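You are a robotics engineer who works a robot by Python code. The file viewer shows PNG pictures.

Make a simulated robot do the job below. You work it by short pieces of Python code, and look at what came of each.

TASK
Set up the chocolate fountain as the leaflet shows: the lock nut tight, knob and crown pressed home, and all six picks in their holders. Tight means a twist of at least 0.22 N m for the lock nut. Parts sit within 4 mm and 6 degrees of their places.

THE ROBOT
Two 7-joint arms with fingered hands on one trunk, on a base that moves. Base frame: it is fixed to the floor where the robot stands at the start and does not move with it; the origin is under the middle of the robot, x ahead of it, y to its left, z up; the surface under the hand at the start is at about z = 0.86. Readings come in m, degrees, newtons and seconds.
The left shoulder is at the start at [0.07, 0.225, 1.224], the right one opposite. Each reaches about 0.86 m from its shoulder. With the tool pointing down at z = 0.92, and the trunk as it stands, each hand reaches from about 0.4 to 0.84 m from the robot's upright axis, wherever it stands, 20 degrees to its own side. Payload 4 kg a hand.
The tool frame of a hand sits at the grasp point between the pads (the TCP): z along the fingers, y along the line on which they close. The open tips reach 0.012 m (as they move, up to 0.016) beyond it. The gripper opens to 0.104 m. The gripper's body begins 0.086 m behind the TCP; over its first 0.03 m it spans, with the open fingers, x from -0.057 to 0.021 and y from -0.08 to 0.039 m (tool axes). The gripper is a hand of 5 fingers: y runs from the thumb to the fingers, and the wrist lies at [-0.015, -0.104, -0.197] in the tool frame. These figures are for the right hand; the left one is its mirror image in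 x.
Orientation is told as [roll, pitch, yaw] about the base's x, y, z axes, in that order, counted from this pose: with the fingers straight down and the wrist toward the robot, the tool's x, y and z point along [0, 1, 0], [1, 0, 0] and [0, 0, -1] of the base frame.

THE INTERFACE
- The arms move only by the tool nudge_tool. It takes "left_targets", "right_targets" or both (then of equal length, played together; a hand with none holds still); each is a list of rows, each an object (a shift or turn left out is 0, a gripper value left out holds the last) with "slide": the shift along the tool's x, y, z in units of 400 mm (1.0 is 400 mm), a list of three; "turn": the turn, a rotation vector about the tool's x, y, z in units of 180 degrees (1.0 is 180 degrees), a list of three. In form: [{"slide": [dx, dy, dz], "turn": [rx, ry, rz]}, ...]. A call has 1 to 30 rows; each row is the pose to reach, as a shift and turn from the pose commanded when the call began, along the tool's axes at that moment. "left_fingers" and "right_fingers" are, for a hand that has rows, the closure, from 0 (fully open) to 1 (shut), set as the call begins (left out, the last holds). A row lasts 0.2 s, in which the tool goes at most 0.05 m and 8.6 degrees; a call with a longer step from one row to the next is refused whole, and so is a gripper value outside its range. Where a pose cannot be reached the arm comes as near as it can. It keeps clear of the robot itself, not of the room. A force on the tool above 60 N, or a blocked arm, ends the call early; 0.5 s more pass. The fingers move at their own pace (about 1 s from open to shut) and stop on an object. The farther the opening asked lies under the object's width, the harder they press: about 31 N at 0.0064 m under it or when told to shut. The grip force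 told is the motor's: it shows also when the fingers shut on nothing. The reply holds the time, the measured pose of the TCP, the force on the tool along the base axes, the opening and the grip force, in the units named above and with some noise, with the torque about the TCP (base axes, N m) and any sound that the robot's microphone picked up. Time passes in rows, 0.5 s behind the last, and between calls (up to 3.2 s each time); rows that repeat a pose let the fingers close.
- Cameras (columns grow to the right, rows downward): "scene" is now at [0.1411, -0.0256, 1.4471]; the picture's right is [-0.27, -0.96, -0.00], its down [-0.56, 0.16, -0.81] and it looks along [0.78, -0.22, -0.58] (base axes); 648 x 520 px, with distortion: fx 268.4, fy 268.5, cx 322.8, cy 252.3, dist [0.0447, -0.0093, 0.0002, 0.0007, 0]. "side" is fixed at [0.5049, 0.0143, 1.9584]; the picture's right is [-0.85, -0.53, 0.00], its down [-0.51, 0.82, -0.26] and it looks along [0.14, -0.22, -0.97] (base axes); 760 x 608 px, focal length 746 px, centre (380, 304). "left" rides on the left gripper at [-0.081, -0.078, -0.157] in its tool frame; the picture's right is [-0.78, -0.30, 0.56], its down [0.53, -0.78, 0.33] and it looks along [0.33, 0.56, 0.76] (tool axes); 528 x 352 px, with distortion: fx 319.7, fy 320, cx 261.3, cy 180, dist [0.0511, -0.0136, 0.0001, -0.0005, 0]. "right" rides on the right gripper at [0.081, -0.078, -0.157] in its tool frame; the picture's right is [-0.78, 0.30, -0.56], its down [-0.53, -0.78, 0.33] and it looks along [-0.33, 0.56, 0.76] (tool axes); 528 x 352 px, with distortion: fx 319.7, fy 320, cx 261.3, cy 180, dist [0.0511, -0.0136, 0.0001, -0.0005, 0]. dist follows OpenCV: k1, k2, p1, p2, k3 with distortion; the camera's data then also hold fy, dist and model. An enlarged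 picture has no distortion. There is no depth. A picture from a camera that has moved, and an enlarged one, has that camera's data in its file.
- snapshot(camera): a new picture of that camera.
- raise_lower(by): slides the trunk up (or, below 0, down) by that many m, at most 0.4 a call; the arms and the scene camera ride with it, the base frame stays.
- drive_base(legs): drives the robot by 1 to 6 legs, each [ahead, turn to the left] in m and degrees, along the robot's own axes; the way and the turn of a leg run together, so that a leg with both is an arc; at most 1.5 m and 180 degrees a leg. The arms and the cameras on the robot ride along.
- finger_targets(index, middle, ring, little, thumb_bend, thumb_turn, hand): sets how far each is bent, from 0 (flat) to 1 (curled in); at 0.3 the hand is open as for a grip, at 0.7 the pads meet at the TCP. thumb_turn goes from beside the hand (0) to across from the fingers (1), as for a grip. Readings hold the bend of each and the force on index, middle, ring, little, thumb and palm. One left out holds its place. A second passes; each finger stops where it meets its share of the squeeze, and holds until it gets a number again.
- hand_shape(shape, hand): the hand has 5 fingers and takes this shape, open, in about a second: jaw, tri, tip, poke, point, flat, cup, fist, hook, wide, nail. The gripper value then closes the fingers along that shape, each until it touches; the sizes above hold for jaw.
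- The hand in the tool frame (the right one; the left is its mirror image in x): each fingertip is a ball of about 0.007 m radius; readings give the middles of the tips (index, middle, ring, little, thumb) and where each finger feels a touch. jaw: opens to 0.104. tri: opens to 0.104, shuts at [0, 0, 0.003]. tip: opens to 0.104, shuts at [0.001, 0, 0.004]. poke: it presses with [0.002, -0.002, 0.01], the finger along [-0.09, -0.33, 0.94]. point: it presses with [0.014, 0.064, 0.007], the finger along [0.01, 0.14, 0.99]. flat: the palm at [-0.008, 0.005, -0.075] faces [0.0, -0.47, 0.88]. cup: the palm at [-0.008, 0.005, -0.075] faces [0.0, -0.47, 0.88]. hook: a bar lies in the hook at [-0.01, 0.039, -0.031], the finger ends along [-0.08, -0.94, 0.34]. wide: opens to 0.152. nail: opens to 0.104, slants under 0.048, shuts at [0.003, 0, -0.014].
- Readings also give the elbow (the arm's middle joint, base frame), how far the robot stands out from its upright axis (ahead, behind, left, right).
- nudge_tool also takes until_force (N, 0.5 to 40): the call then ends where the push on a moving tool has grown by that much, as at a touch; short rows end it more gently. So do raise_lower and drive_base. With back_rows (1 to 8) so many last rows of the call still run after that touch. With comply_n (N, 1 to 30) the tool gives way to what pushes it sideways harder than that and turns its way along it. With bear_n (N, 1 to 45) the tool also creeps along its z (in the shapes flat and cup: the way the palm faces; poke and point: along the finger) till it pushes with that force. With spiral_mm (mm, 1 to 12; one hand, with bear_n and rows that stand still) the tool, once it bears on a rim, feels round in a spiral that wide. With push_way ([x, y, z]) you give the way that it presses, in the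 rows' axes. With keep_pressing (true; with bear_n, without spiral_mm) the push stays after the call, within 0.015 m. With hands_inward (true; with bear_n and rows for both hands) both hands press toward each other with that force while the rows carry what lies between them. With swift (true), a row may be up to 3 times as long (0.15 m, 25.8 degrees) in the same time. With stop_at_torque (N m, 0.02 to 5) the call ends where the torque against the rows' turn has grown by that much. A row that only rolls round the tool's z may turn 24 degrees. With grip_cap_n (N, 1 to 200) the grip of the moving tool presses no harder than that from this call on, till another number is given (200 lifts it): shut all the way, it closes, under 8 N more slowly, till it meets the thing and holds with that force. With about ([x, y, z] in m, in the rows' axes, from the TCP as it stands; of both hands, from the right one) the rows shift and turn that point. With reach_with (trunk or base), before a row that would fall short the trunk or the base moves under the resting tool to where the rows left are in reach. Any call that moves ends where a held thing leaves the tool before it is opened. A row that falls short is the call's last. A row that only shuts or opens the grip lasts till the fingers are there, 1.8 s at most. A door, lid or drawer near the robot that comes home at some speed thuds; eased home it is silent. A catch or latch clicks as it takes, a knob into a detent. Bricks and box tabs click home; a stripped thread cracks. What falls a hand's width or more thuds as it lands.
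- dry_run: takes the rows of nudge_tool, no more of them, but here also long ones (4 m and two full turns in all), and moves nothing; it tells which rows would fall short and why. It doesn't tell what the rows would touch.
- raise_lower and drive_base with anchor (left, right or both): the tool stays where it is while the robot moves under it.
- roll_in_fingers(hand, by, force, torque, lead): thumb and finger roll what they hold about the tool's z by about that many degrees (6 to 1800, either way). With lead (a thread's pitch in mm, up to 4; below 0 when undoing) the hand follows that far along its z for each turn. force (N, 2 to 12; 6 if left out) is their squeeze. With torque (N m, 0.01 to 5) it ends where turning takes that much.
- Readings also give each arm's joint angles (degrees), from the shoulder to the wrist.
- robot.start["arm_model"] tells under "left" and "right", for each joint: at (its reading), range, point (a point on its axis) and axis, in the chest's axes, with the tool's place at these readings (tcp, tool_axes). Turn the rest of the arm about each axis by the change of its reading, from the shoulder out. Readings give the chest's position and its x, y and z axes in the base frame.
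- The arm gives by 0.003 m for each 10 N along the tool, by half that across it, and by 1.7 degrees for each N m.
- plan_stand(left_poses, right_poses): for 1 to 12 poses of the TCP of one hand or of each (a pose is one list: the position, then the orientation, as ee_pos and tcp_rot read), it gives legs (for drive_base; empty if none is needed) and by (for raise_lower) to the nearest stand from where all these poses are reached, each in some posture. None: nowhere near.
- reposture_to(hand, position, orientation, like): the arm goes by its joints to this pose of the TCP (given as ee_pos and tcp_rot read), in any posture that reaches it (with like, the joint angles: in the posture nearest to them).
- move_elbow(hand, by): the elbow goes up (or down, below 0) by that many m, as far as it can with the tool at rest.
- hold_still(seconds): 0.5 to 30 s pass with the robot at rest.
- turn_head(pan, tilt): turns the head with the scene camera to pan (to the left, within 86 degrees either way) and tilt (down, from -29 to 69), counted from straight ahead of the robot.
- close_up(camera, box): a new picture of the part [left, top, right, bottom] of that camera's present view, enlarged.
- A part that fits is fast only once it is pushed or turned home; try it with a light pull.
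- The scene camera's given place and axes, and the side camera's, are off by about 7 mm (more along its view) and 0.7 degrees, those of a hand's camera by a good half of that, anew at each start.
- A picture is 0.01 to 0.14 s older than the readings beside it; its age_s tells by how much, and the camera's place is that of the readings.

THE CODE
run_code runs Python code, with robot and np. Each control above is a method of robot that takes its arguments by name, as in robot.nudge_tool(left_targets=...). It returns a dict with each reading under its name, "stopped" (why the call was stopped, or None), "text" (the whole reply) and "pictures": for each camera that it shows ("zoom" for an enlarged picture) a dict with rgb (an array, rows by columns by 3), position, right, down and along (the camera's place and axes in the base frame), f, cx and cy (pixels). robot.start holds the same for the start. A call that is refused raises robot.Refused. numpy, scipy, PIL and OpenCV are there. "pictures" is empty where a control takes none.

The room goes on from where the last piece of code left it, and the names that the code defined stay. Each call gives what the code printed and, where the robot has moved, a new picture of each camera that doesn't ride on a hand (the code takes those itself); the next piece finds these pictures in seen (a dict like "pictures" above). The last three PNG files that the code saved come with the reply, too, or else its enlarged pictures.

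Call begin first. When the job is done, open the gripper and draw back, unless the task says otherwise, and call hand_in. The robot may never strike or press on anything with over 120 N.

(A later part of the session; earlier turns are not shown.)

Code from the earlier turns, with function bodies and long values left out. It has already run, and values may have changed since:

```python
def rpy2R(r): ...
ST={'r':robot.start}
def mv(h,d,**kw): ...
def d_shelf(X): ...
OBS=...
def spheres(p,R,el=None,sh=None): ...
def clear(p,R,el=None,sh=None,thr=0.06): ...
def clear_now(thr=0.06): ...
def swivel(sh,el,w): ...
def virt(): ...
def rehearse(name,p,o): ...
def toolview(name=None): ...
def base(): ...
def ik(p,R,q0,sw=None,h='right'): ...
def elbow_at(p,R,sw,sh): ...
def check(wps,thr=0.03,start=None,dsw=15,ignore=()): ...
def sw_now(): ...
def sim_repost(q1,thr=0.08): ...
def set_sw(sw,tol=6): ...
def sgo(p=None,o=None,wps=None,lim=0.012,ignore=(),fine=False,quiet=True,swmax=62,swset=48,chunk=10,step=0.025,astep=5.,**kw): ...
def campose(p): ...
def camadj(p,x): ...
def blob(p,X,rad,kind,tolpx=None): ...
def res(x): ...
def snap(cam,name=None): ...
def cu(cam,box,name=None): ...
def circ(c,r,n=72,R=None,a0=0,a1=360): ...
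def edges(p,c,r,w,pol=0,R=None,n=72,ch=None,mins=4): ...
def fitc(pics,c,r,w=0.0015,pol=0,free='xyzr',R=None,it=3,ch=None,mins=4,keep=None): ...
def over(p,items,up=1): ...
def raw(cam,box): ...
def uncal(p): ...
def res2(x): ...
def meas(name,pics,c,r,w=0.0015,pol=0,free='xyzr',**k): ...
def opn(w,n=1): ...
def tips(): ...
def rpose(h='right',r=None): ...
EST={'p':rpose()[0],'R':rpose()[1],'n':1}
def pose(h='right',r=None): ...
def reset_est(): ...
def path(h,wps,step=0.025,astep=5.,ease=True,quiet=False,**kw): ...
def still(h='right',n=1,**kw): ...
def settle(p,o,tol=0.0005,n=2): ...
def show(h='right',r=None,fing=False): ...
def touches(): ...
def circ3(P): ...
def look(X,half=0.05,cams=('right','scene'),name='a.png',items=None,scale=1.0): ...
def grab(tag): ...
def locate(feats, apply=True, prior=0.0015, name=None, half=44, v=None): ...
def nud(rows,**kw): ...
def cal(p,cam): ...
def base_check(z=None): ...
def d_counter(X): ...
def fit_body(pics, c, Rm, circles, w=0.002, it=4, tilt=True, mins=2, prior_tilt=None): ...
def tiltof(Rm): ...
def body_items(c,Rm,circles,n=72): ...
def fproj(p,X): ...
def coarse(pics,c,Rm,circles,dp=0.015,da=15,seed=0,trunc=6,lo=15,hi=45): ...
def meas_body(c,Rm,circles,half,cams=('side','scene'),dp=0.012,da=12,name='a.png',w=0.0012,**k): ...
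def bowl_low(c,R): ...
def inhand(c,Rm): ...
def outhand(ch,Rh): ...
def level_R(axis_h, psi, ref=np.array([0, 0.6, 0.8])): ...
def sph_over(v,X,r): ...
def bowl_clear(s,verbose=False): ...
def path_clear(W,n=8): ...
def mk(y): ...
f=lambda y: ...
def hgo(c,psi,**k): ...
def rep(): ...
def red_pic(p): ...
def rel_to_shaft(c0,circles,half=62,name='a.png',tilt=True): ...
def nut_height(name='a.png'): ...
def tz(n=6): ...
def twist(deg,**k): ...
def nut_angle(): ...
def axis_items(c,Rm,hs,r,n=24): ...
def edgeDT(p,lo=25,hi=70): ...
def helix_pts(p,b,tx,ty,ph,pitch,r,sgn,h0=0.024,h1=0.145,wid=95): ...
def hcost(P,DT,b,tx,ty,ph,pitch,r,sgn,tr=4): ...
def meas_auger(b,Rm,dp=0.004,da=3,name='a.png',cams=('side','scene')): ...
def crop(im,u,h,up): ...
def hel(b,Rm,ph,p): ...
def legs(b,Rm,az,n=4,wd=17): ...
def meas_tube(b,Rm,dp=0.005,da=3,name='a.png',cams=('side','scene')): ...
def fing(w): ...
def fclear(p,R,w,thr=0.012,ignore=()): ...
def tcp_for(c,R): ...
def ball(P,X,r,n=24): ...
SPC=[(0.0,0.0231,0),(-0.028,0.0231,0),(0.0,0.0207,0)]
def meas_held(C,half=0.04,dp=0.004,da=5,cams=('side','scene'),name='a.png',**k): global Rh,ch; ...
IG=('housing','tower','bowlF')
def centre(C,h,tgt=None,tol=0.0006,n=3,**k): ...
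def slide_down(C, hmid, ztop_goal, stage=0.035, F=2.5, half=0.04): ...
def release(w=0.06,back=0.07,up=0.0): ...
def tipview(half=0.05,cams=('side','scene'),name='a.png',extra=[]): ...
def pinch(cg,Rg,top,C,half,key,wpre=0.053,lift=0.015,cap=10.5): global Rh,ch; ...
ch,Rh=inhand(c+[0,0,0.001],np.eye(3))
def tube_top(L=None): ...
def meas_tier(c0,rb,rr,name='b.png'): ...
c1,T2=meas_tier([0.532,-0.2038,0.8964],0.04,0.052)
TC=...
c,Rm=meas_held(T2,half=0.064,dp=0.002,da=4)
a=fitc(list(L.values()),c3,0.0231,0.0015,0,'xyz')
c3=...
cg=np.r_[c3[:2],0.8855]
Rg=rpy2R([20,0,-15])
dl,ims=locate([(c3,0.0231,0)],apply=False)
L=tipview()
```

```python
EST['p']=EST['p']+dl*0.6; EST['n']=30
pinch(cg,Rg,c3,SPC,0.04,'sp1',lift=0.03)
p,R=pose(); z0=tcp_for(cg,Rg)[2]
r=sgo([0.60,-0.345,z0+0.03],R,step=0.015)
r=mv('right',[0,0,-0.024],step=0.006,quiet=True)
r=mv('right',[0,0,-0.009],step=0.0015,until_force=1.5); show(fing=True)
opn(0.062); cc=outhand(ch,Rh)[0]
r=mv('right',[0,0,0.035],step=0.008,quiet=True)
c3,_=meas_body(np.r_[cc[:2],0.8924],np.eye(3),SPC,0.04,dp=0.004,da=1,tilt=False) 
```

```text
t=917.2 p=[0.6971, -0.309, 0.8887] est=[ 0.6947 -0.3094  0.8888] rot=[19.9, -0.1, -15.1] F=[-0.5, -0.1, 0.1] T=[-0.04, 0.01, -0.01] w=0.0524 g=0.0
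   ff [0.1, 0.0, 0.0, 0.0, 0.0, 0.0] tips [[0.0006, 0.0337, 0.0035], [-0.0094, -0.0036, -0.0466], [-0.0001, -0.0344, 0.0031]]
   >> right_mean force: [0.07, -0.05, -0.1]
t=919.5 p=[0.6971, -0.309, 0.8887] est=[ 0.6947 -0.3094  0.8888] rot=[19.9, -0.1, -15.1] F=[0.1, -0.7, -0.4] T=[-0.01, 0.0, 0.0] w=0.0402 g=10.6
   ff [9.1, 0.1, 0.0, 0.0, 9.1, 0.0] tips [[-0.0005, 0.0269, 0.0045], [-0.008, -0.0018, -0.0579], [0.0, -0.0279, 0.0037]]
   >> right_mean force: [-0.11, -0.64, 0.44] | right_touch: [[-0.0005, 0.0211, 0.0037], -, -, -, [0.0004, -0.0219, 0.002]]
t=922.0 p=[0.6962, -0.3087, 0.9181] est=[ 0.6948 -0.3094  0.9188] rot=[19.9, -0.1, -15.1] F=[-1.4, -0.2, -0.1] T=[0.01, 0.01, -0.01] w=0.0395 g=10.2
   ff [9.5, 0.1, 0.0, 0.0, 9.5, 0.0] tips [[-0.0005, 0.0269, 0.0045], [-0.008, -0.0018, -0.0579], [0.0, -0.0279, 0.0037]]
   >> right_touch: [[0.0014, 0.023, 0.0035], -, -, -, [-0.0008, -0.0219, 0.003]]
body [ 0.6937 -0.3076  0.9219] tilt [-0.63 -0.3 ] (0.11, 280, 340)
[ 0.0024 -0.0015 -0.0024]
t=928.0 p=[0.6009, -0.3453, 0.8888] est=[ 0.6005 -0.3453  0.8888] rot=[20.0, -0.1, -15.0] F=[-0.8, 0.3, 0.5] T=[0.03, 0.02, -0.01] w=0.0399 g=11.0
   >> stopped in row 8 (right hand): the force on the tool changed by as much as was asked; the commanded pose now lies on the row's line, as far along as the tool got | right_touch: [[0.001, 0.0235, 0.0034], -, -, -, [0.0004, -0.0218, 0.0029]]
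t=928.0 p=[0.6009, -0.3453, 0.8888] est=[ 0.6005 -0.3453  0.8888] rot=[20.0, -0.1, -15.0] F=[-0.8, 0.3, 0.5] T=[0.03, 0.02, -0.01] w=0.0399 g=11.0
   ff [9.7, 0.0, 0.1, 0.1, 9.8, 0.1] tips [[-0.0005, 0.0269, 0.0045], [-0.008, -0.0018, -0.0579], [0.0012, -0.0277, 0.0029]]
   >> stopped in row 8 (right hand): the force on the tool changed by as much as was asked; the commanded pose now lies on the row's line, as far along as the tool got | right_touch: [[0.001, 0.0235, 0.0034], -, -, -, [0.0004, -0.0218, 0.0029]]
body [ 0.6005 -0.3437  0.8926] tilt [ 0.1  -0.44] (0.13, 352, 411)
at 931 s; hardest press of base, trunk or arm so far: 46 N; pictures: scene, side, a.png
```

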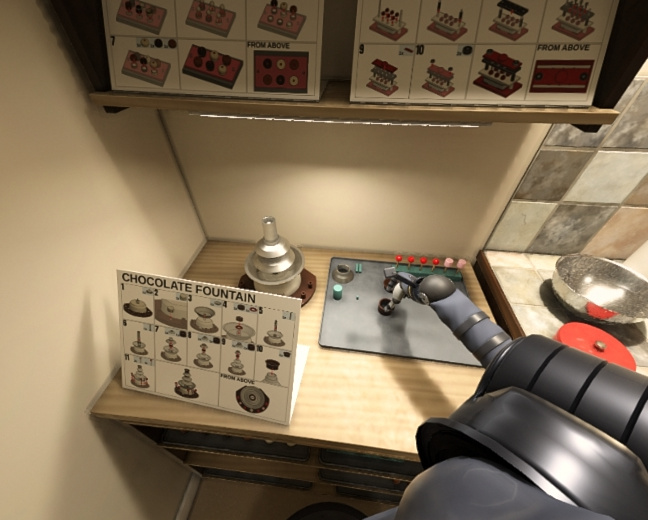

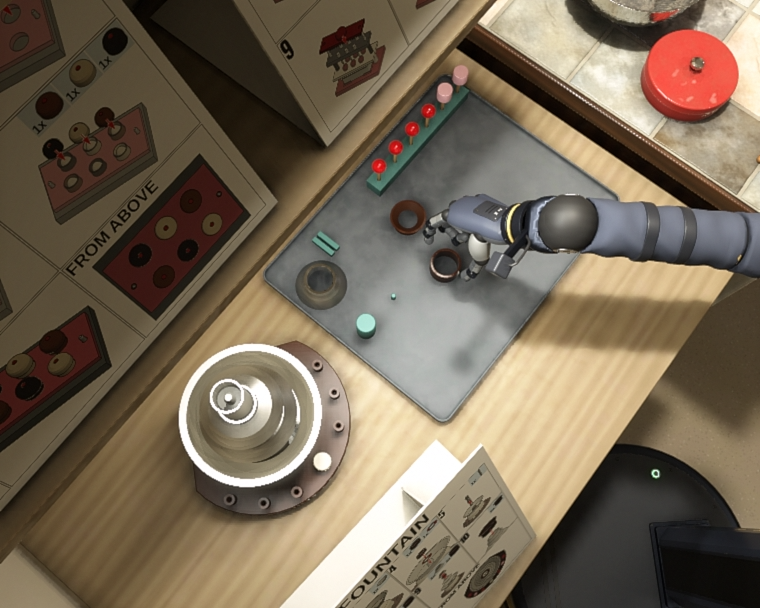

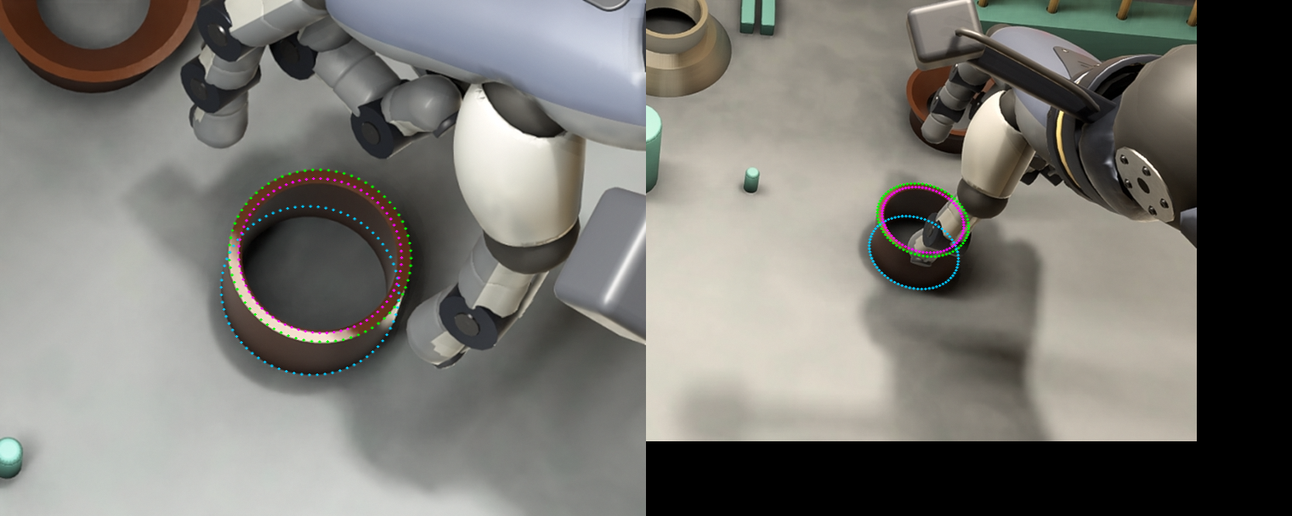

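```python
c3=np.r_[c3[:2],0.8924]; cg=np.r_[c3[:2],0.8863]; Rg=rpy2R([51,0,-35])
print(fclear(tcp_for(cg,Rg),Rg,0.062))
r=sgo(wps=[(tcp_for(cg,Rg)+[0,0,0.05],Rg),(tcp_for(cg,Rg)+[0,0,0.025],Rg)],quiet=False); print(sw_now(),clear_now())
dl,ims=locate([(c3,0.0231,0)],apply=False)
tipview(name='b.png')
assert np.linalg.norm(dl)<0.004
EST['p']=EST['p']+dl*0.6; EST['n']=30
pinch(cg,Rg,c3,SPC,0.04,'sp1')
```

```text
{'tray': (0.0073, 'lPIP')}
t=934.6 p=[0.6002, -0.3464, 0.9108] est=[ 0.5992 -0.346   0.9131] rot=[51.0, 0.1, -35.1] F=[-1.1, 0.2, 0.0] T=[0.01, 0.0, -0.02] w=0.0615 g=0.0
38.91886294302661 {'counter': (0.034, 'littlef')}
  feat [0.0018 0.001  0.    ] (0.17, 45)
  shift [-0.0013 -0.0009 -0.0008]
t=938.1 p=[0.5991, -0.3458, 0.8899] est=[ 0.599  -0.3459  0.8886] rot=[50.9, 0.2, -35.0] F=[-0.1, -0.3, 0.9] T=[0.01, 0.01, 0.01] w=0.0522 g=0.1
   ff [0.0, 0.0, 0.0, 0.1, 0.0, 0.0] tips [[-0.0004, 0.0342, 0.0039], [-0.0074, -0.0043, -0.0472], [0.0004, -0.0337, 0.0032]]
   >> right_mean force: [0.07, 0.01, -0.05]
t=940.4 p=[0.5992, -0.3458, 0.8899] est=[ 0.599  -0.3459  0.8886] rot=[50.9, 0.2, -35.0] F=[-1.5, 0.5, 0.6] T=[0.03, -0.01, -0.03] w=0.0412 g=9.9
   ff [9.5, 0.0, 0.0, 0.0, 9.5, 0.0] tips [[0.0001, 0.0272, 0.0042], [-0.0076, -0.0024, -0.0577], [0.0005, -0.0285, 0.0035]]
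   >> right_mean force: [0.08, 0.06, 0.0] | right_touch: [[-0.0009, 0.0229, 0.0019], -, -, -, [-0.0009, -0.0225, 0.0019]]
t=941.7 p=[0.5998, -0.3458, 0.9028] est=[ 0.599  -0.3459  0.9035] rot=[50.9, 0.2, -35.0] F=[-1.2, 0.3, -0.6] T=[0.01, 0.0, -0.04] w=0.0412 g=10.5
   ff [9.6, 0.0, 0.0, 0.0, 9.7, 0.0] tips [[0.0001, 0.0272, 0.0042], [-0.0079, -0.0023, -0.0577], [0.0005, -0.0285, 0.0035]]
   >> right_touch: [[-0.0008, 0.0234, 0.0024], -, -, -, [-0.0002, -0.0227, 0.002]]
body [ 0.5995 -0.344   0.9082] tilt [ 0.12 -0.16] (0.18, 325, 390)
[ 0.0048 -0.0007 -0.0015]
at 942 s; hardest press of base, trunk or arm so far: 46 N; pictures: scene, side, b.png, a.png
```

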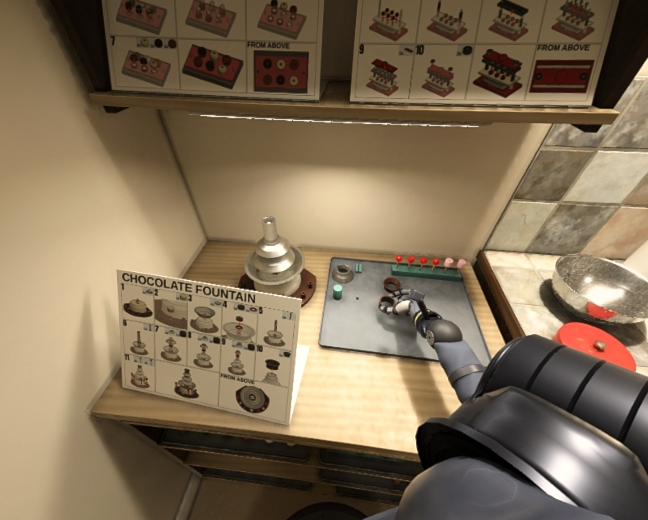

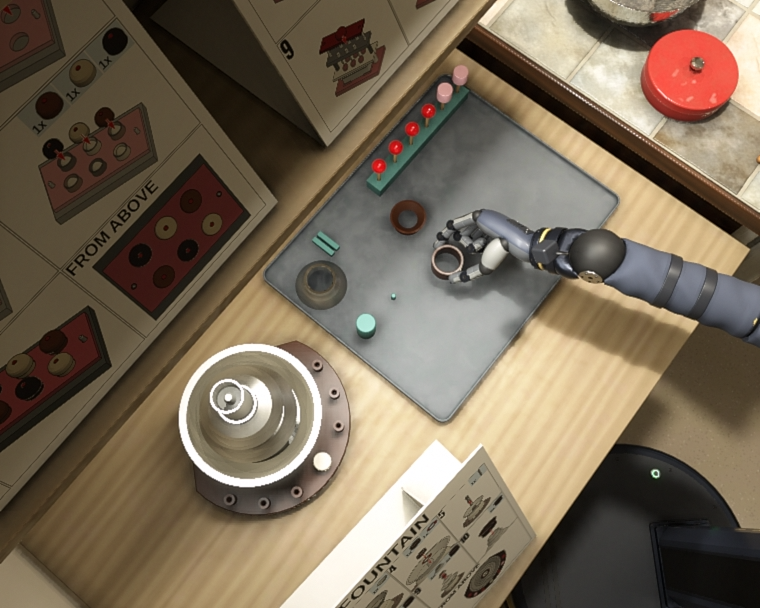

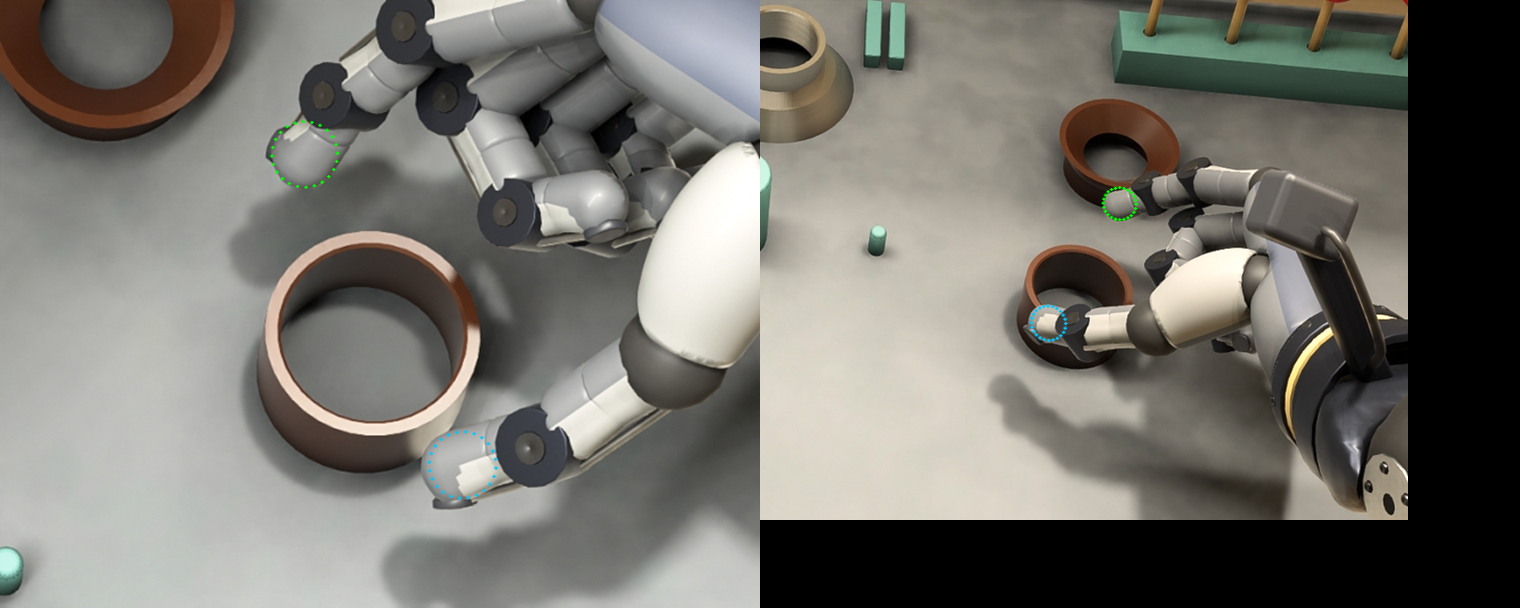

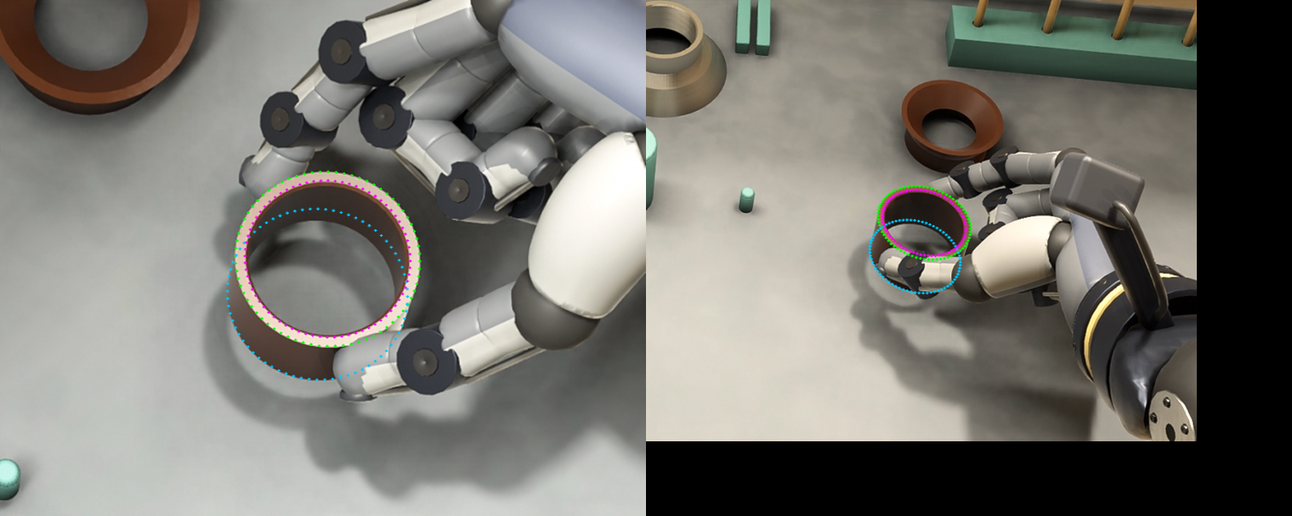

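```python
r=hgo([0.605,-0.34,0.98],14,step=0.015); r=hgo([0.64,-0.28,1.10],24); r=hgo([0.68,-0.15,1.172],35); r=hgo([TC[0],TC[1],1.172],45); show(fing=True); print(clear_now(),sw_now())
c,Rm=meas_held(SPC,name=None); TC=tube_top()
r=hgo([TC[0],TC[1],1.1605],45,ignore=IG,step=0.004,astep=1.5)
e=centre(SPC,0.028)
if e<0.001:
    r=mv('right',[0,0,-0.020],step=0.002,until_force=1.5); show(fing=True)
    c,Rm=meas_held(SPC,dp=0.002,da=3,name=None)
    if not r['stopped'] and np.abs(tiltof(Rm)).max()<3:
        c,Rm=slide_down(SPC,0.014,1.0945,stage=0.022)
        if c[2]<1.101:
            r=mv('right',[0,0,-0.009],step=0.0015,until_force=2); show(fing=True)
c,Rm=meas_held(SPC,dp=0.002,da=3)
```

```text
t=949.5 p=[0.71, -0.0004, 1.166] est=[ 0.7091 -0.0012  1.1671] rot=[51.0, -0.3, -0.9] F=[-0.5, -0.1, -1.0] T=[0.04, 0.01, -0.02] w=0.0412 g=9.9
   ff [9.6, 0.0, 0.1, 0.0, 9.5, 0.1] tips [[0.0001, 0.0272, 0.0042], [-0.0079, -0.0023, -0.0577], [0.0005, -0.0285, 0.0035]]
   >> right_touch: [[-0.0004, 0.0232, 0.0026], -, -, -, [-0.001, -0.0237, 0.0021]]
{'shelf': (0.051, 'camera'), 'tower': (0.04, 'ringf')} 31.41097748853689
body [0.7088 0.0004 1.1704] tilt [ 0.02 -0.42] (0.12, 359, 407)
tube top (array([0.7081, 0.0005, 1.129 , 0.019 ]), 0.05, 84)
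body [ 0.7082 -0.0003  1.1609] tilt [-0.04  0.17] (0.13, 360, 405)
   ref [ 0.7082 -0.0004  1.1329] d [-0.0001  0.0008]
body [0.7083 0.0005 1.1606] tilt [-0.26  0.09] (0.13, 361, 415)
   ref [0.7084 0.0004 1.1326] d [-0.0003  0.0001]
t=954.2 p=[0.7083, -0.0009, 1.1376] est=[ 0.7084 -0.0005  1.1372] rot=[50.5, -0.2, -1.0] F=[-0.4, -0.1, -0.8] T=[0.0, -0.01, -0.02] w=0.0412 g=10.9
   >> right_touch: [[-0.0013, 0.0227, 0.0029], -, -, -, [-0.0017, -0.0229, 0.0023]]
t=954.2 p=[0.7083, -0.0009, 1.1376] est=[ 0.7084 -0.0005  1.1372] rot=[50.5, -0.2, -1.0] F=[-0.4, -0.1, -0.8] T=[0.0, -0.01, -0.02] w=0.0412 g=10.9
   ff [9.5, 0.1, 0.0, 0.0, 9.6, 0.0] tips [[0.0001, 0.0272, 0.0042], [-0.0079, -0.0023, -0.0577], [0.0005, -0.0285, 0.0035]]
   >> right_touch: [[-0.0013, 0.0227, 0.0029], -, -, -, [-0.0017, -0.0229, 0.0023]]
body [0.708  0.0006 1.1407] tilt [-0.06  0.18] (0.13, 367, 424)
   F [0.3, 0.6, -0.5] [9.6, 0.0, 0.1, 0.1, 9.6, 0.0]
body [0.7075 0.0016 1.1198] tilt [1.75 0.63] (0.16, 286, 356)
   F [0.7, -0.3, 0.5] [9.8, 0.1, 0.1, 0.0, 9.9, 0.1]
body [ 0.7092 -0.0002  1.0976] tilt [ 0.22 -0.19] (0.15, 271, 355)
t=960.5 p=[0.7082, -0.0008, 1.0914] est=[ 0.7093 -0.0014  1.0914] rot=[50.5, -0.3, -0.9] F=[-0.3, -0.4, 0.9] T=[0.01, -0.03, 0.01] w=0.0413 g=10.7
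   >> stopped in row 6 (right hand): the force on the tool changed by as much as was asked; the commanded pose now lies on the row's line, as far along as the tool got | right_touch: [[-0.0007, 0.0231, 0.0027], -, -, -, [-0.0002, -0.0227, 0.0012]]
t=960.5 p=[0.7082, -0.0008, 1.0914] est=[ 0.7093 -0.0014  1.0914] rot=[50.5, -0.3, -0.9] F=[-0.3, -0.4, 0.9] T=[0.01, -0.03, 0.01] w=0.0413 g=10.7
   ff [9.8, 0.0, 0.0, 0.0, 9.9, 0.1] tips [[0.0001, 0.0272, 0.0042], [-0.0079, -0.0023, -0.0577], [0.0007, -0.0276, 0.0031]]
   >> stopped in row 6 (right hand): the force on the tool changed by as much as was asked; the commanded pose now lies on the row's line, as far along as the tool got | right_touch: [[-0.0007, 0.0231, 0.0027], -, -, -, [-0.0002, -0.0227, 0.0012]]
body [ 0.7078 -0.0002  1.0947] tilt [0.31 0.07] (0.14, 278, 365)
at 961 s; hardest press of base, trunk or arm so far: 46 N; pictures: scene, side, a.png
```

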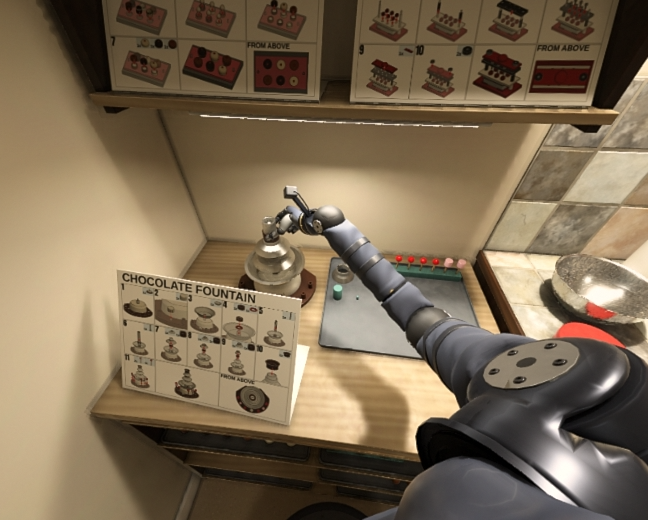

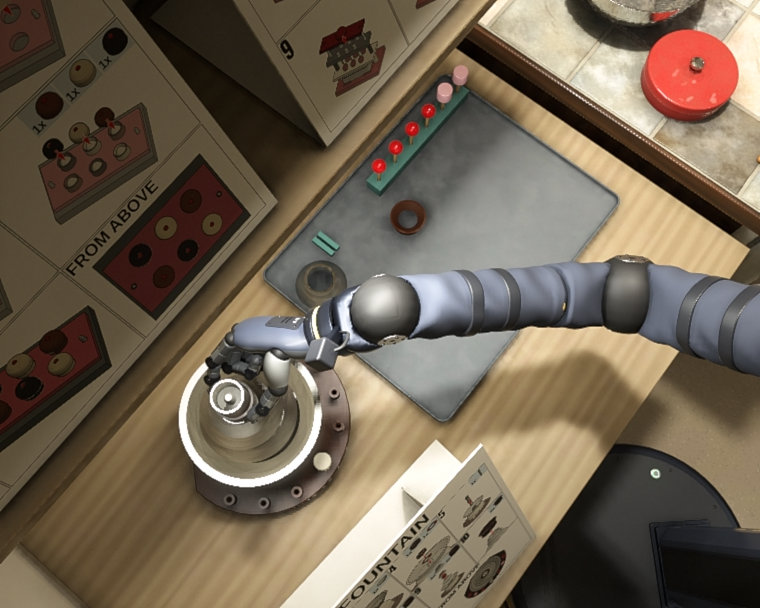

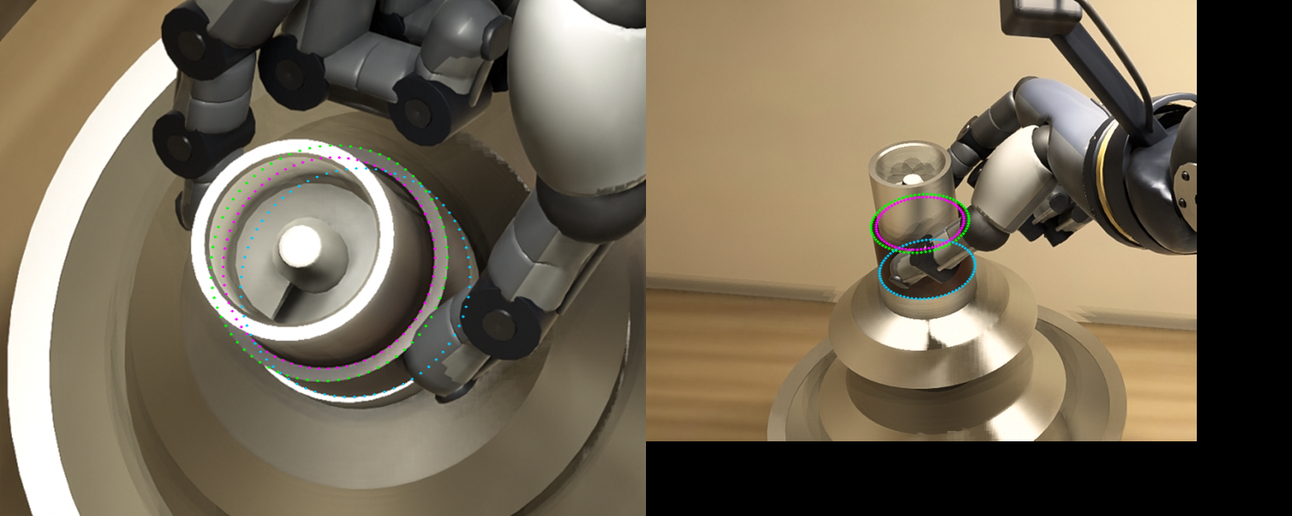

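```python
release()
r=sgo([0.62,-0.25,1.08],[48,0,-25])
c1,T3=meas_tier([0.7477,-0.221,0.8964],0.03,0.040)
cg=np.r_[c1[:2],0.8914]
for yaw in (-10,-20,-30,-40,-50):
    R=rpy2R([48,0,yaw]); print(yaw,fclear(tcp_for(cg,R),R,0.064,thr=0.02,ignore=('t3','t3c')),check([(tcp_for(cg,R),R)],0.025,start=(tcp_for(cg,R)+[0,0,0.05],R),ignore=('t3','t3c')))
```

```text
t=962.0 p=[0.7085, -0.0007, 1.091] est=[ 0.7093 -0.0014  1.0914] rot=[50.5, -0.2, -1.0] F=[0.3, -0.4, -0.8] T=[0.0, -0.05, 0.02] w=0.0603 g=0.1
   ff [0.0, 0.1, 0.0, 0.1, 0.1, 0.1] tips [[0.0006, 0.0372, 0.0046], [-0.0075, -0.0045, -0.0485], [0.0, -0.0381, 0.0028]]
   >> right_mean force: [-0.13, 0.14, 0.39]
t=965.4 p=[0.7075, -0.055, 1.1363] est=[ 0.7082 -0.0557  1.1359] rot=[50.5, -0.2, -0.9] F=[0.2, -0.2, 0.2] T=[-0.04, 0.03, -0.01] w=0.0603 g=0.1
collar (array([ 0.748 , -0.2215,  0.8961,  0.0236]), 0.14, 141)
(array([ 0.748 , -0.2215,  0.8828,  0.0234]), 0.18, 71)
(array([ 0.748 , -0.2215,  0.8769,  0.03  ]), 0.07, 107)
(array([ 0.748 , -0.2215,  0.864 ,  0.0399]), 0.07, 129)
-10 {'tray': (0.0158, 'lPIP'), 'bars': (0.0083, 'lPIP')} {'bars': (0.009, 'littlef'), 'counter': (0.018, 'littlef')}
-20 {'tray': (0.0158, 'lPIP'), 'bars': (0.0083, 'lPIP')} {'bars': (0.009, 'littlef'), 'counter': (0.018, 'littlef')}
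-30 {'tray': (0.0158, 'lPIP'), 'bars': (0.0115, 'lPIP')} {'counter': (0.018, 'littlef'), 'bars': (0.014, 'littlef')}
-40 {'tray': (0.0158, 'lPIP'), 'bars': (0.013, 'rPIP')} {'counter': (0.018, 'littlef'), 'peg2': (0.024, 'thumbbase'), 'bars': (0.023, 'littlef')}
-50 {'tray': (0.0158, 'lPIP'), 'peg2': (0.0187, 'tMCP'), 'bars': (0.0176, 'rPIP')} {'counter': (0.018, 'littlef'), 'peg2': (0.017, 'thumbbase')}
at 969 s; hardest press of base, trunk or arm so far: 46 N; pictures: scene, side, b.png
```

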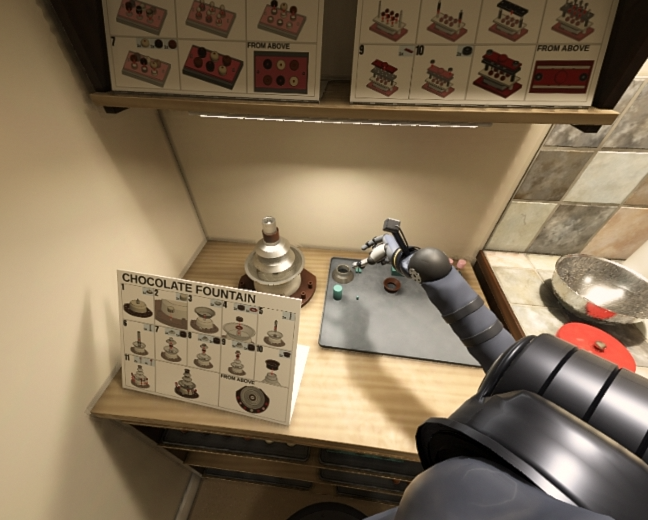

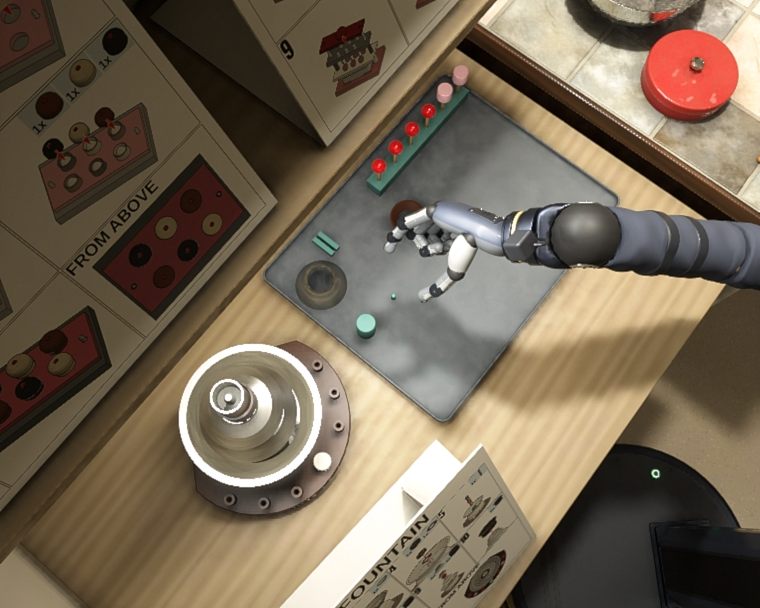

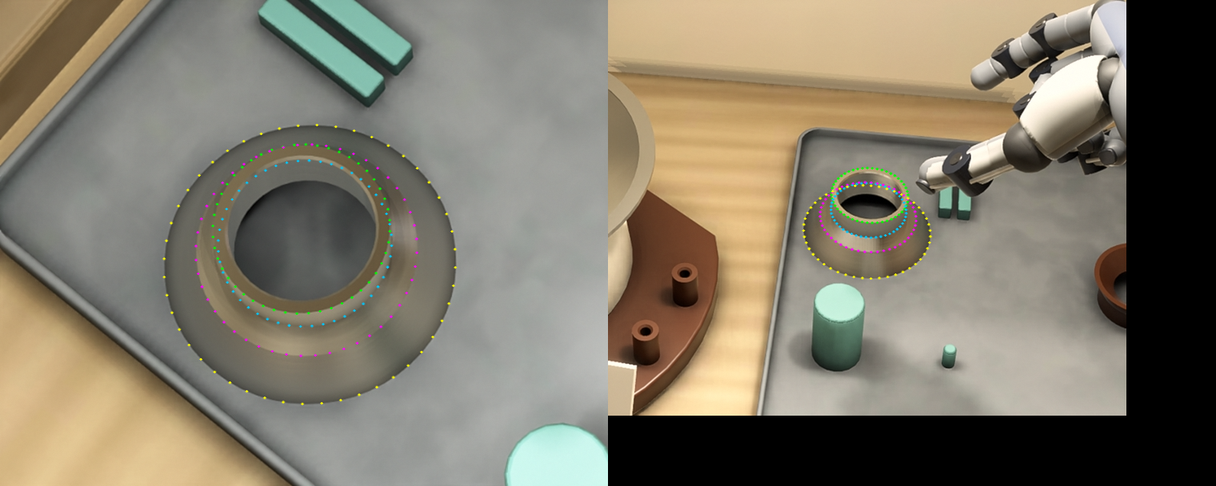

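```python
opn(0.064); Rg=rpy2R([49,0,-35])
r=sgo(wps=[(tcp_for(cg,Rg)+[-0.02,0,0.09],Rg),(tcp_for(cg,Rg)+[0,0,0.025],Rg)],quiet=False,ignore=('t3','t3c')); print(sw_now(),clear_now())
dl,ims=locate([(c1,0.0236,0)],apply=False)
tipview(name='b.png')
assert np.linalg.norm(dl)<0.004
EST['p']=EST['p']+dl*0.6; EST['n']=30
OBS.pop('t3c')
pinch(cg,Rg,c1,T3,0.052,'t3',wpre=0.054,cap=11)
```

```text
t=972.6 p=[0.7471, -0.2241, 0.918] est=[ 0.7466 -0.2238  0.9186] rot=[49.2, 0.1, -34.8] F=[-0.2, 0.1, -0.1] T=[-0.01, 0.02, 0.01] w=0.0635 g=0.1
27.00243922797732 {'counter': (0.041, 'littlef'), 'crown': (0.055, 'kn3'), 'peg2': (0.037, 'thumbmid'), 't3': (0.033, 'littlef'), 't3c': (0.029, 'ringf'), 'bars': (0.037, 'littlef')}
  feat [ 0.0018 -0.0002  0.    ] (0.03, 52)
  shift [-0.0014  0.0002 -0.0008]
t=976.0 p=[0.7498, -0.2243, 0.8946] est=[ 0.7466 -0.2237  0.8937] rot=[49.0, 0.1, -34.9] F=[0.9, 0.0, -0.3] T=[0.0, -0.01, 0.03] w=0.0537 g=0.2
   ff [0.1, 0.0, 0.0, 0.1, 0.1, 0.0] tips [[-0.0008, 0.0345, 0.0044], [-0.0075, -0.0045, -0.0485], [-0.0007, -0.0353, 0.0033]]
   >> right_mean force: [0.02, -0.25, -0.32]
t=978.4 p=[0.7499, -0.2244, 0.8945] est=[ 0.7466 -0.2237  0.8937] rot=[49.0, 0.1, -34.9] F=[0.4, 0.5, 0.8] T=[0.03, -0.02, -0.01] w=0.0405 g=10.7
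   ff [10.0, 0.1, 0.1, 0.1, 10.2, 0.0] tips [[-0.0003, 0.0263, 0.0036], [-0.0079, -0.0025, -0.059], [0.0, -0.029, 0.0026]]
   >> right_mean force: [0.16, -0.37, 0.05] | right_touch: [[-0.0003, 0.0226, 0.0045], -, -, -, [-0.0014, -0.0238, 0.0016]]
t=979.7 p=[0.7467, -0.2238, 0.9098] est=[ 0.7466 -0.2237  0.9088] rot=[49.0, 0.2, -34.9] F=[0.3, -0.1, -0.9] T=[0.01, 0.01, -0.02] w=0.0403 g=11.2
   ff [10.1, 0.1, 0.0, 0.0, 10.1, 0.0] tips [[-0.0003, 0.0263, 0.0036], [-0.0079, -0.0025, -0.059], [0.0, -0.029, 0.0026]]
   >> right_touch: [[0.0014, 0.0233, 0.005], -, -, -, [-0.0016, -0.0239, 0.0023]]
body [ 0.7463 -0.2214  0.9103] tilt [ 0.2  -0.39] (0.16, 448, 563)
[ 0.0023 -0.0016  0.0003]
at 980 s; hardest press of base, trunk or arm so far: 46 N; pictures: scene, side, b.png, a.png
```

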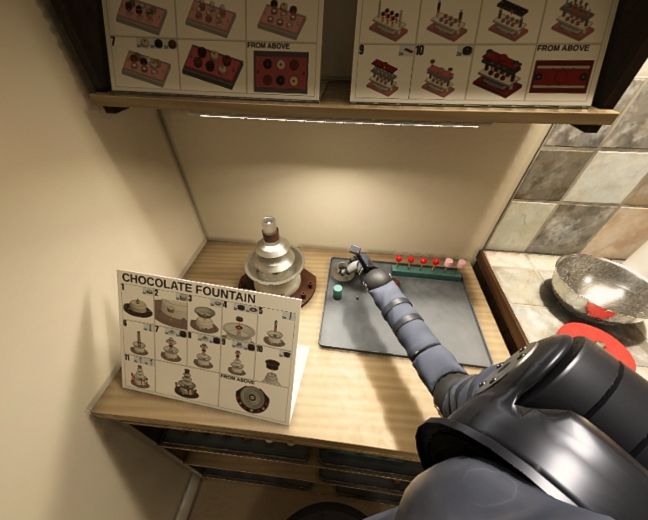

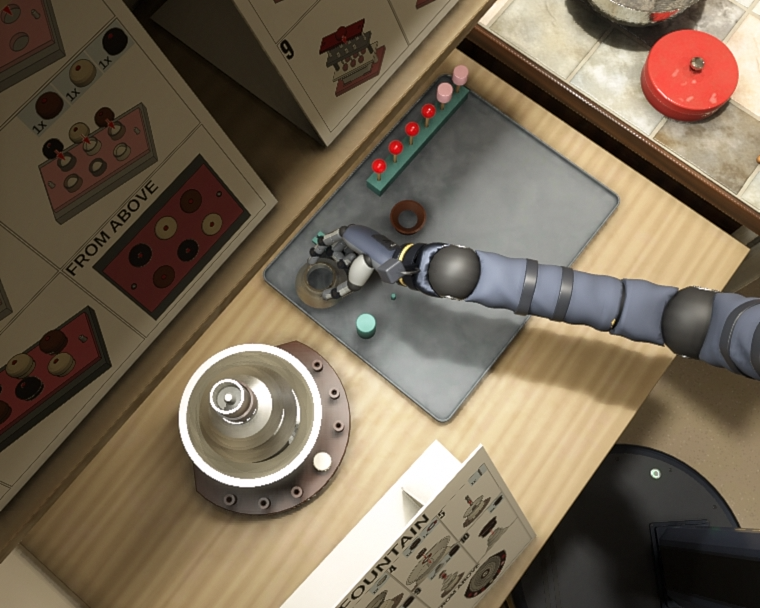

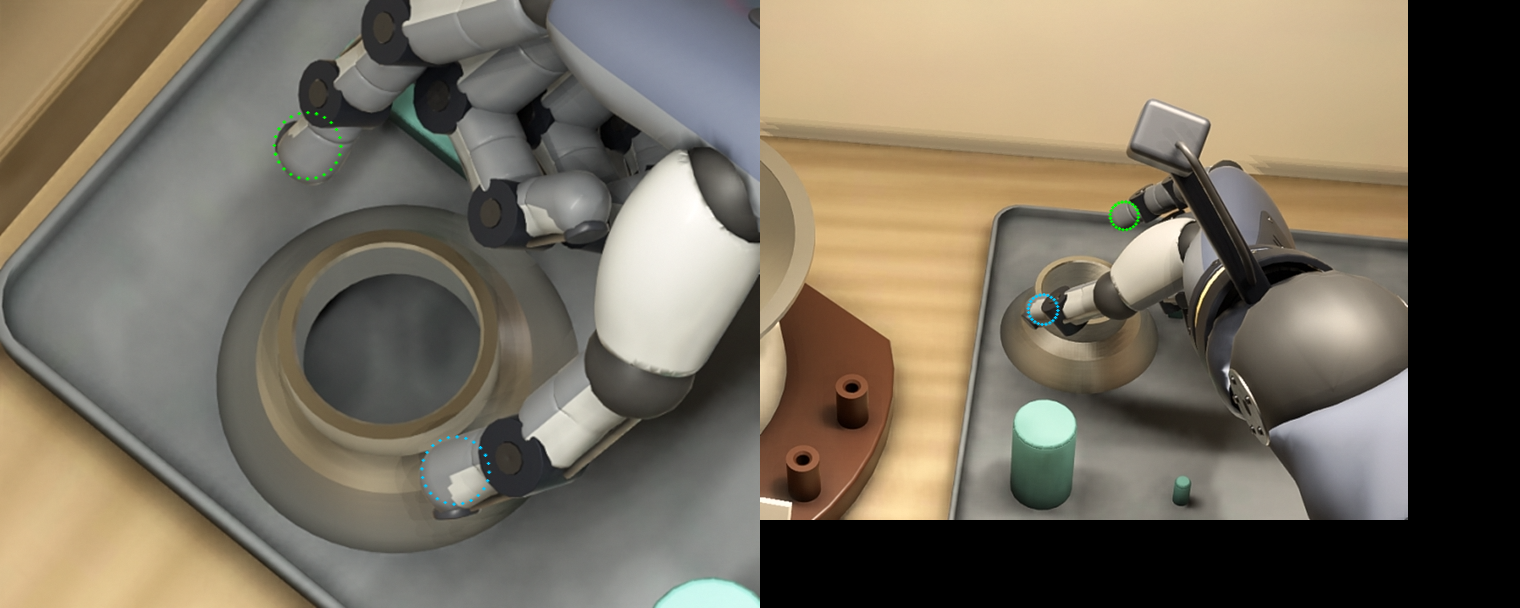

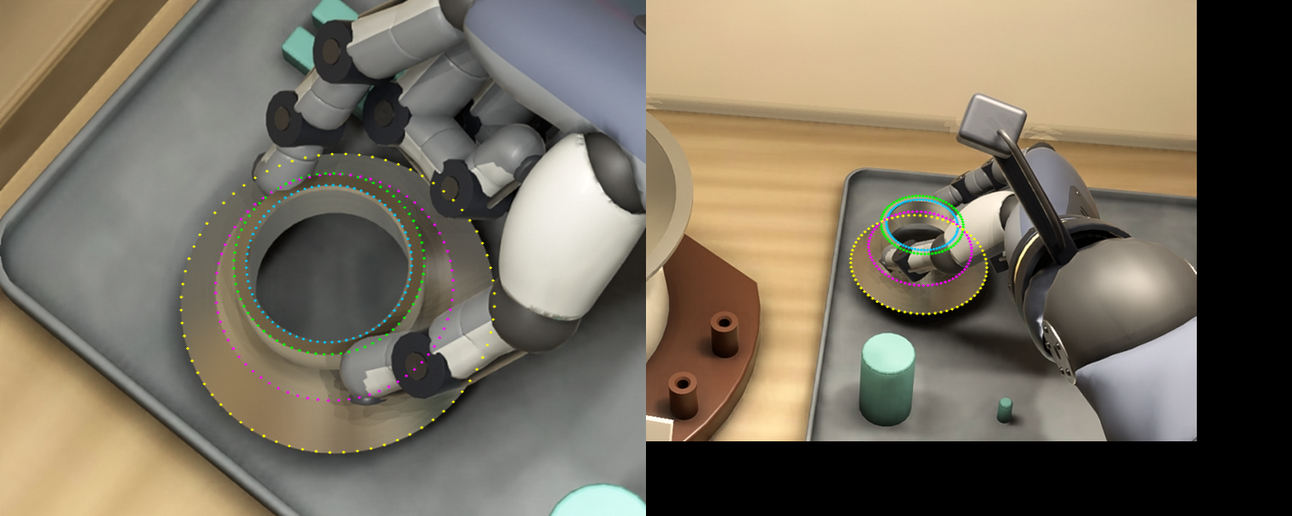

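```python
r=hgo([0.742,-0.222,0.99],14,step=0.012); r=hgo([0.70,-0.2,1.10],26,step=0.018); r=hgo([0.69,-0.13,1.178],35,step=0.018); show(fing=True)
r=hgo([TC[0],TC[1],1.176],45,step=0.015); print(clear_now(),sw_now())
c,Rm=meas_held(T3,half=0.052,name=None); print(ch)
a=fitc(list(ST['L'].values())[:1],np.r_[TC,1.129],0.019,0.001,0,'xy'); print(a)
if a[2]>35 and a[1]<0.12: TC=(TC+a[0][:2])/2
r=hgo([TC[0],TC[1],1.154],45,ignore=IG,step=0.004,astep=1.5,until_force=2)
e=centre(T3,0.02,half=0.052)
if e<0.001:
    r=mv('right',[0,0,-0.02],step=0.002,until_force=1.5); show(fing=True)
    c,Rm=meas_held(T3,half=0.052,dp=0.002,da=4,name=None)
    if not r['stopped'] and np.abs(tiltof(Rm)).max()<3:
        c,Rm=slide_down(T3,0.01,1.1146,half=0.052)
        if c[2]<1.121:
            r=mv('right',[0,0,-0.009],step=0.0015,until_force=2); show(fing=True)
c,Rm=meas_held(T3,half=0.052,dp=0.002,da=4)
```

```text
t=986.2 p=[0.6909, -0.1311, 1.177] est=[ 0.6912 -0.1318  1.1766] rot=[48.9, -0.2, -10.0] F=[0.2, -0.2, 0.0] T=[0.01, -0.01, -0.02] w=0.0398 g=11.0
   ff [10.1, 0.0, 0.0, 0.0, 10.2, 0.0] tips [[-0.0003, 0.0263, 0.0036], [-0.0079, -0.0025, -0.059], [0.0005, -0.0292, 0.0026]]
   >> right_touch: [[-0.0003, 0.0228, 0.0046], -, -, -, [-0.0009, -0.0231, 0.0015]]
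{'shelf': (0.044, 'camera'), 'tower': (0.048, 'littlef')} 33.82553619903974
body [0.7098 0.0014 1.175 ] tilt [-0.4  -0.07] (0.14, 445, 579)
[ 0.0021 -0.0001  0.0018]
(array([0.7081, 0.0005, 1.129 , 0.019 ]), 0.03, 42)
body [0.708  0.0004 1.1552] tilt [ 0.25 -0.04] (0.07, 527, 596)
   ref [0.7079 0.0004 1.1352] d [0.0002 0.0001]
t=994.0 p=[0.7084, -0.002, 1.1325] est=[ 0.7085 -0.0022  1.1335] rot=[48.6, -0.1, 0.1] F=[-0.7, -0.5, -0.7] T=[0.02, 0.0, -0.02] w=0.0401 g=10.7
   >> right_touch: [[-0.0003, 0.0231, 0.0057], -, -, -, [-0.0008, -0.0228, 0.0026]]
t=994.0 p=[0.7084, -0.002, 1.1325] est=[ 0.7085 -0.0022  1.1335] rot=[48.6, -0.1, 0.1] F=[-0.7, -0.5, -0.7] T=[0.02, 0.0, -0.02] w=0.0401 g=10.7
   ff [10.2, 0.0, 0.0, 0.0, 10.2, 0.0] tips [[-0.0003, 0.0263, 0.0036], [-0.0079, -0.0025, -0.059], [0.0005, -0.0292, 0.0026]]
   >> right_touch: [[-0.0003, 0.0231, 0.0057], -, -, -, [-0.0008, -0.0228, 0.0026]]
body [0.7079 0.0007 1.1345] tilt [ 0.17 -0.02] (0.07, 527, 586)
   F [0.4, -0.1, -1.3] [10.2, 0.0, 0.0, 0.0, 10.2, 0.0]
body [0.7073 0.001  1.1193] tilt [ 0.13 -0.01] (0.1, 448, 533)
t=997.5 p=[0.7088, -0.0034, 1.1127] est=[ 0.7085 -0.0021  1.1127] rot=[48.6, -0.1, 0.1] F=[1.0, -0.2, 1.3] T=[0.0, -0.01, 0.0] w=0.0405 g=11.3
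   >> stopped in row 7 (right hand): the force on the tool changed by as much as was asked; the commanded pose now lies on the row's line, as far along as the tool got | right_touch: [[0.0015, 0.0213, 0.004], -, -, -, [-0.0005, -0.0242, 0.0019]]
t=997.5 p=[0.7088, -0.0034, 1.1127] est=[ 0.7085 -0.0021  1.1127] rot=[48.6, -0.1, 0.1] F=[1.0, -0.2, 1.3] T=[0.0, -0.01, 0.0] w=0.0405 g=11.3
   ff [11.0, 0.1, 0.0, 0.0, 10.9, 0.1] tips [[-0.0006, 0.0267, 0.0034], [-0.0079, -0.0025, -0.059], [0.0007, -0.0288, 0.0034]]
   >> stopped in row 7 (right hand): the force on the tool changed by as much as was asked; the commanded pose now lies on the row's line, as far along as the tool got | right_touch: [[0.0015, 0.0213, 0.004], -, -, -, [-0.0005, -0.0242, 0.0019]]
body [0.7071 0.0014 1.115 ] tilt [ 0.16 -0.08] (0.08, 458, 541)
at 998 s; hardest press of base, trunk or arm so far: 46 N; pictures: scene, side, a.png
```

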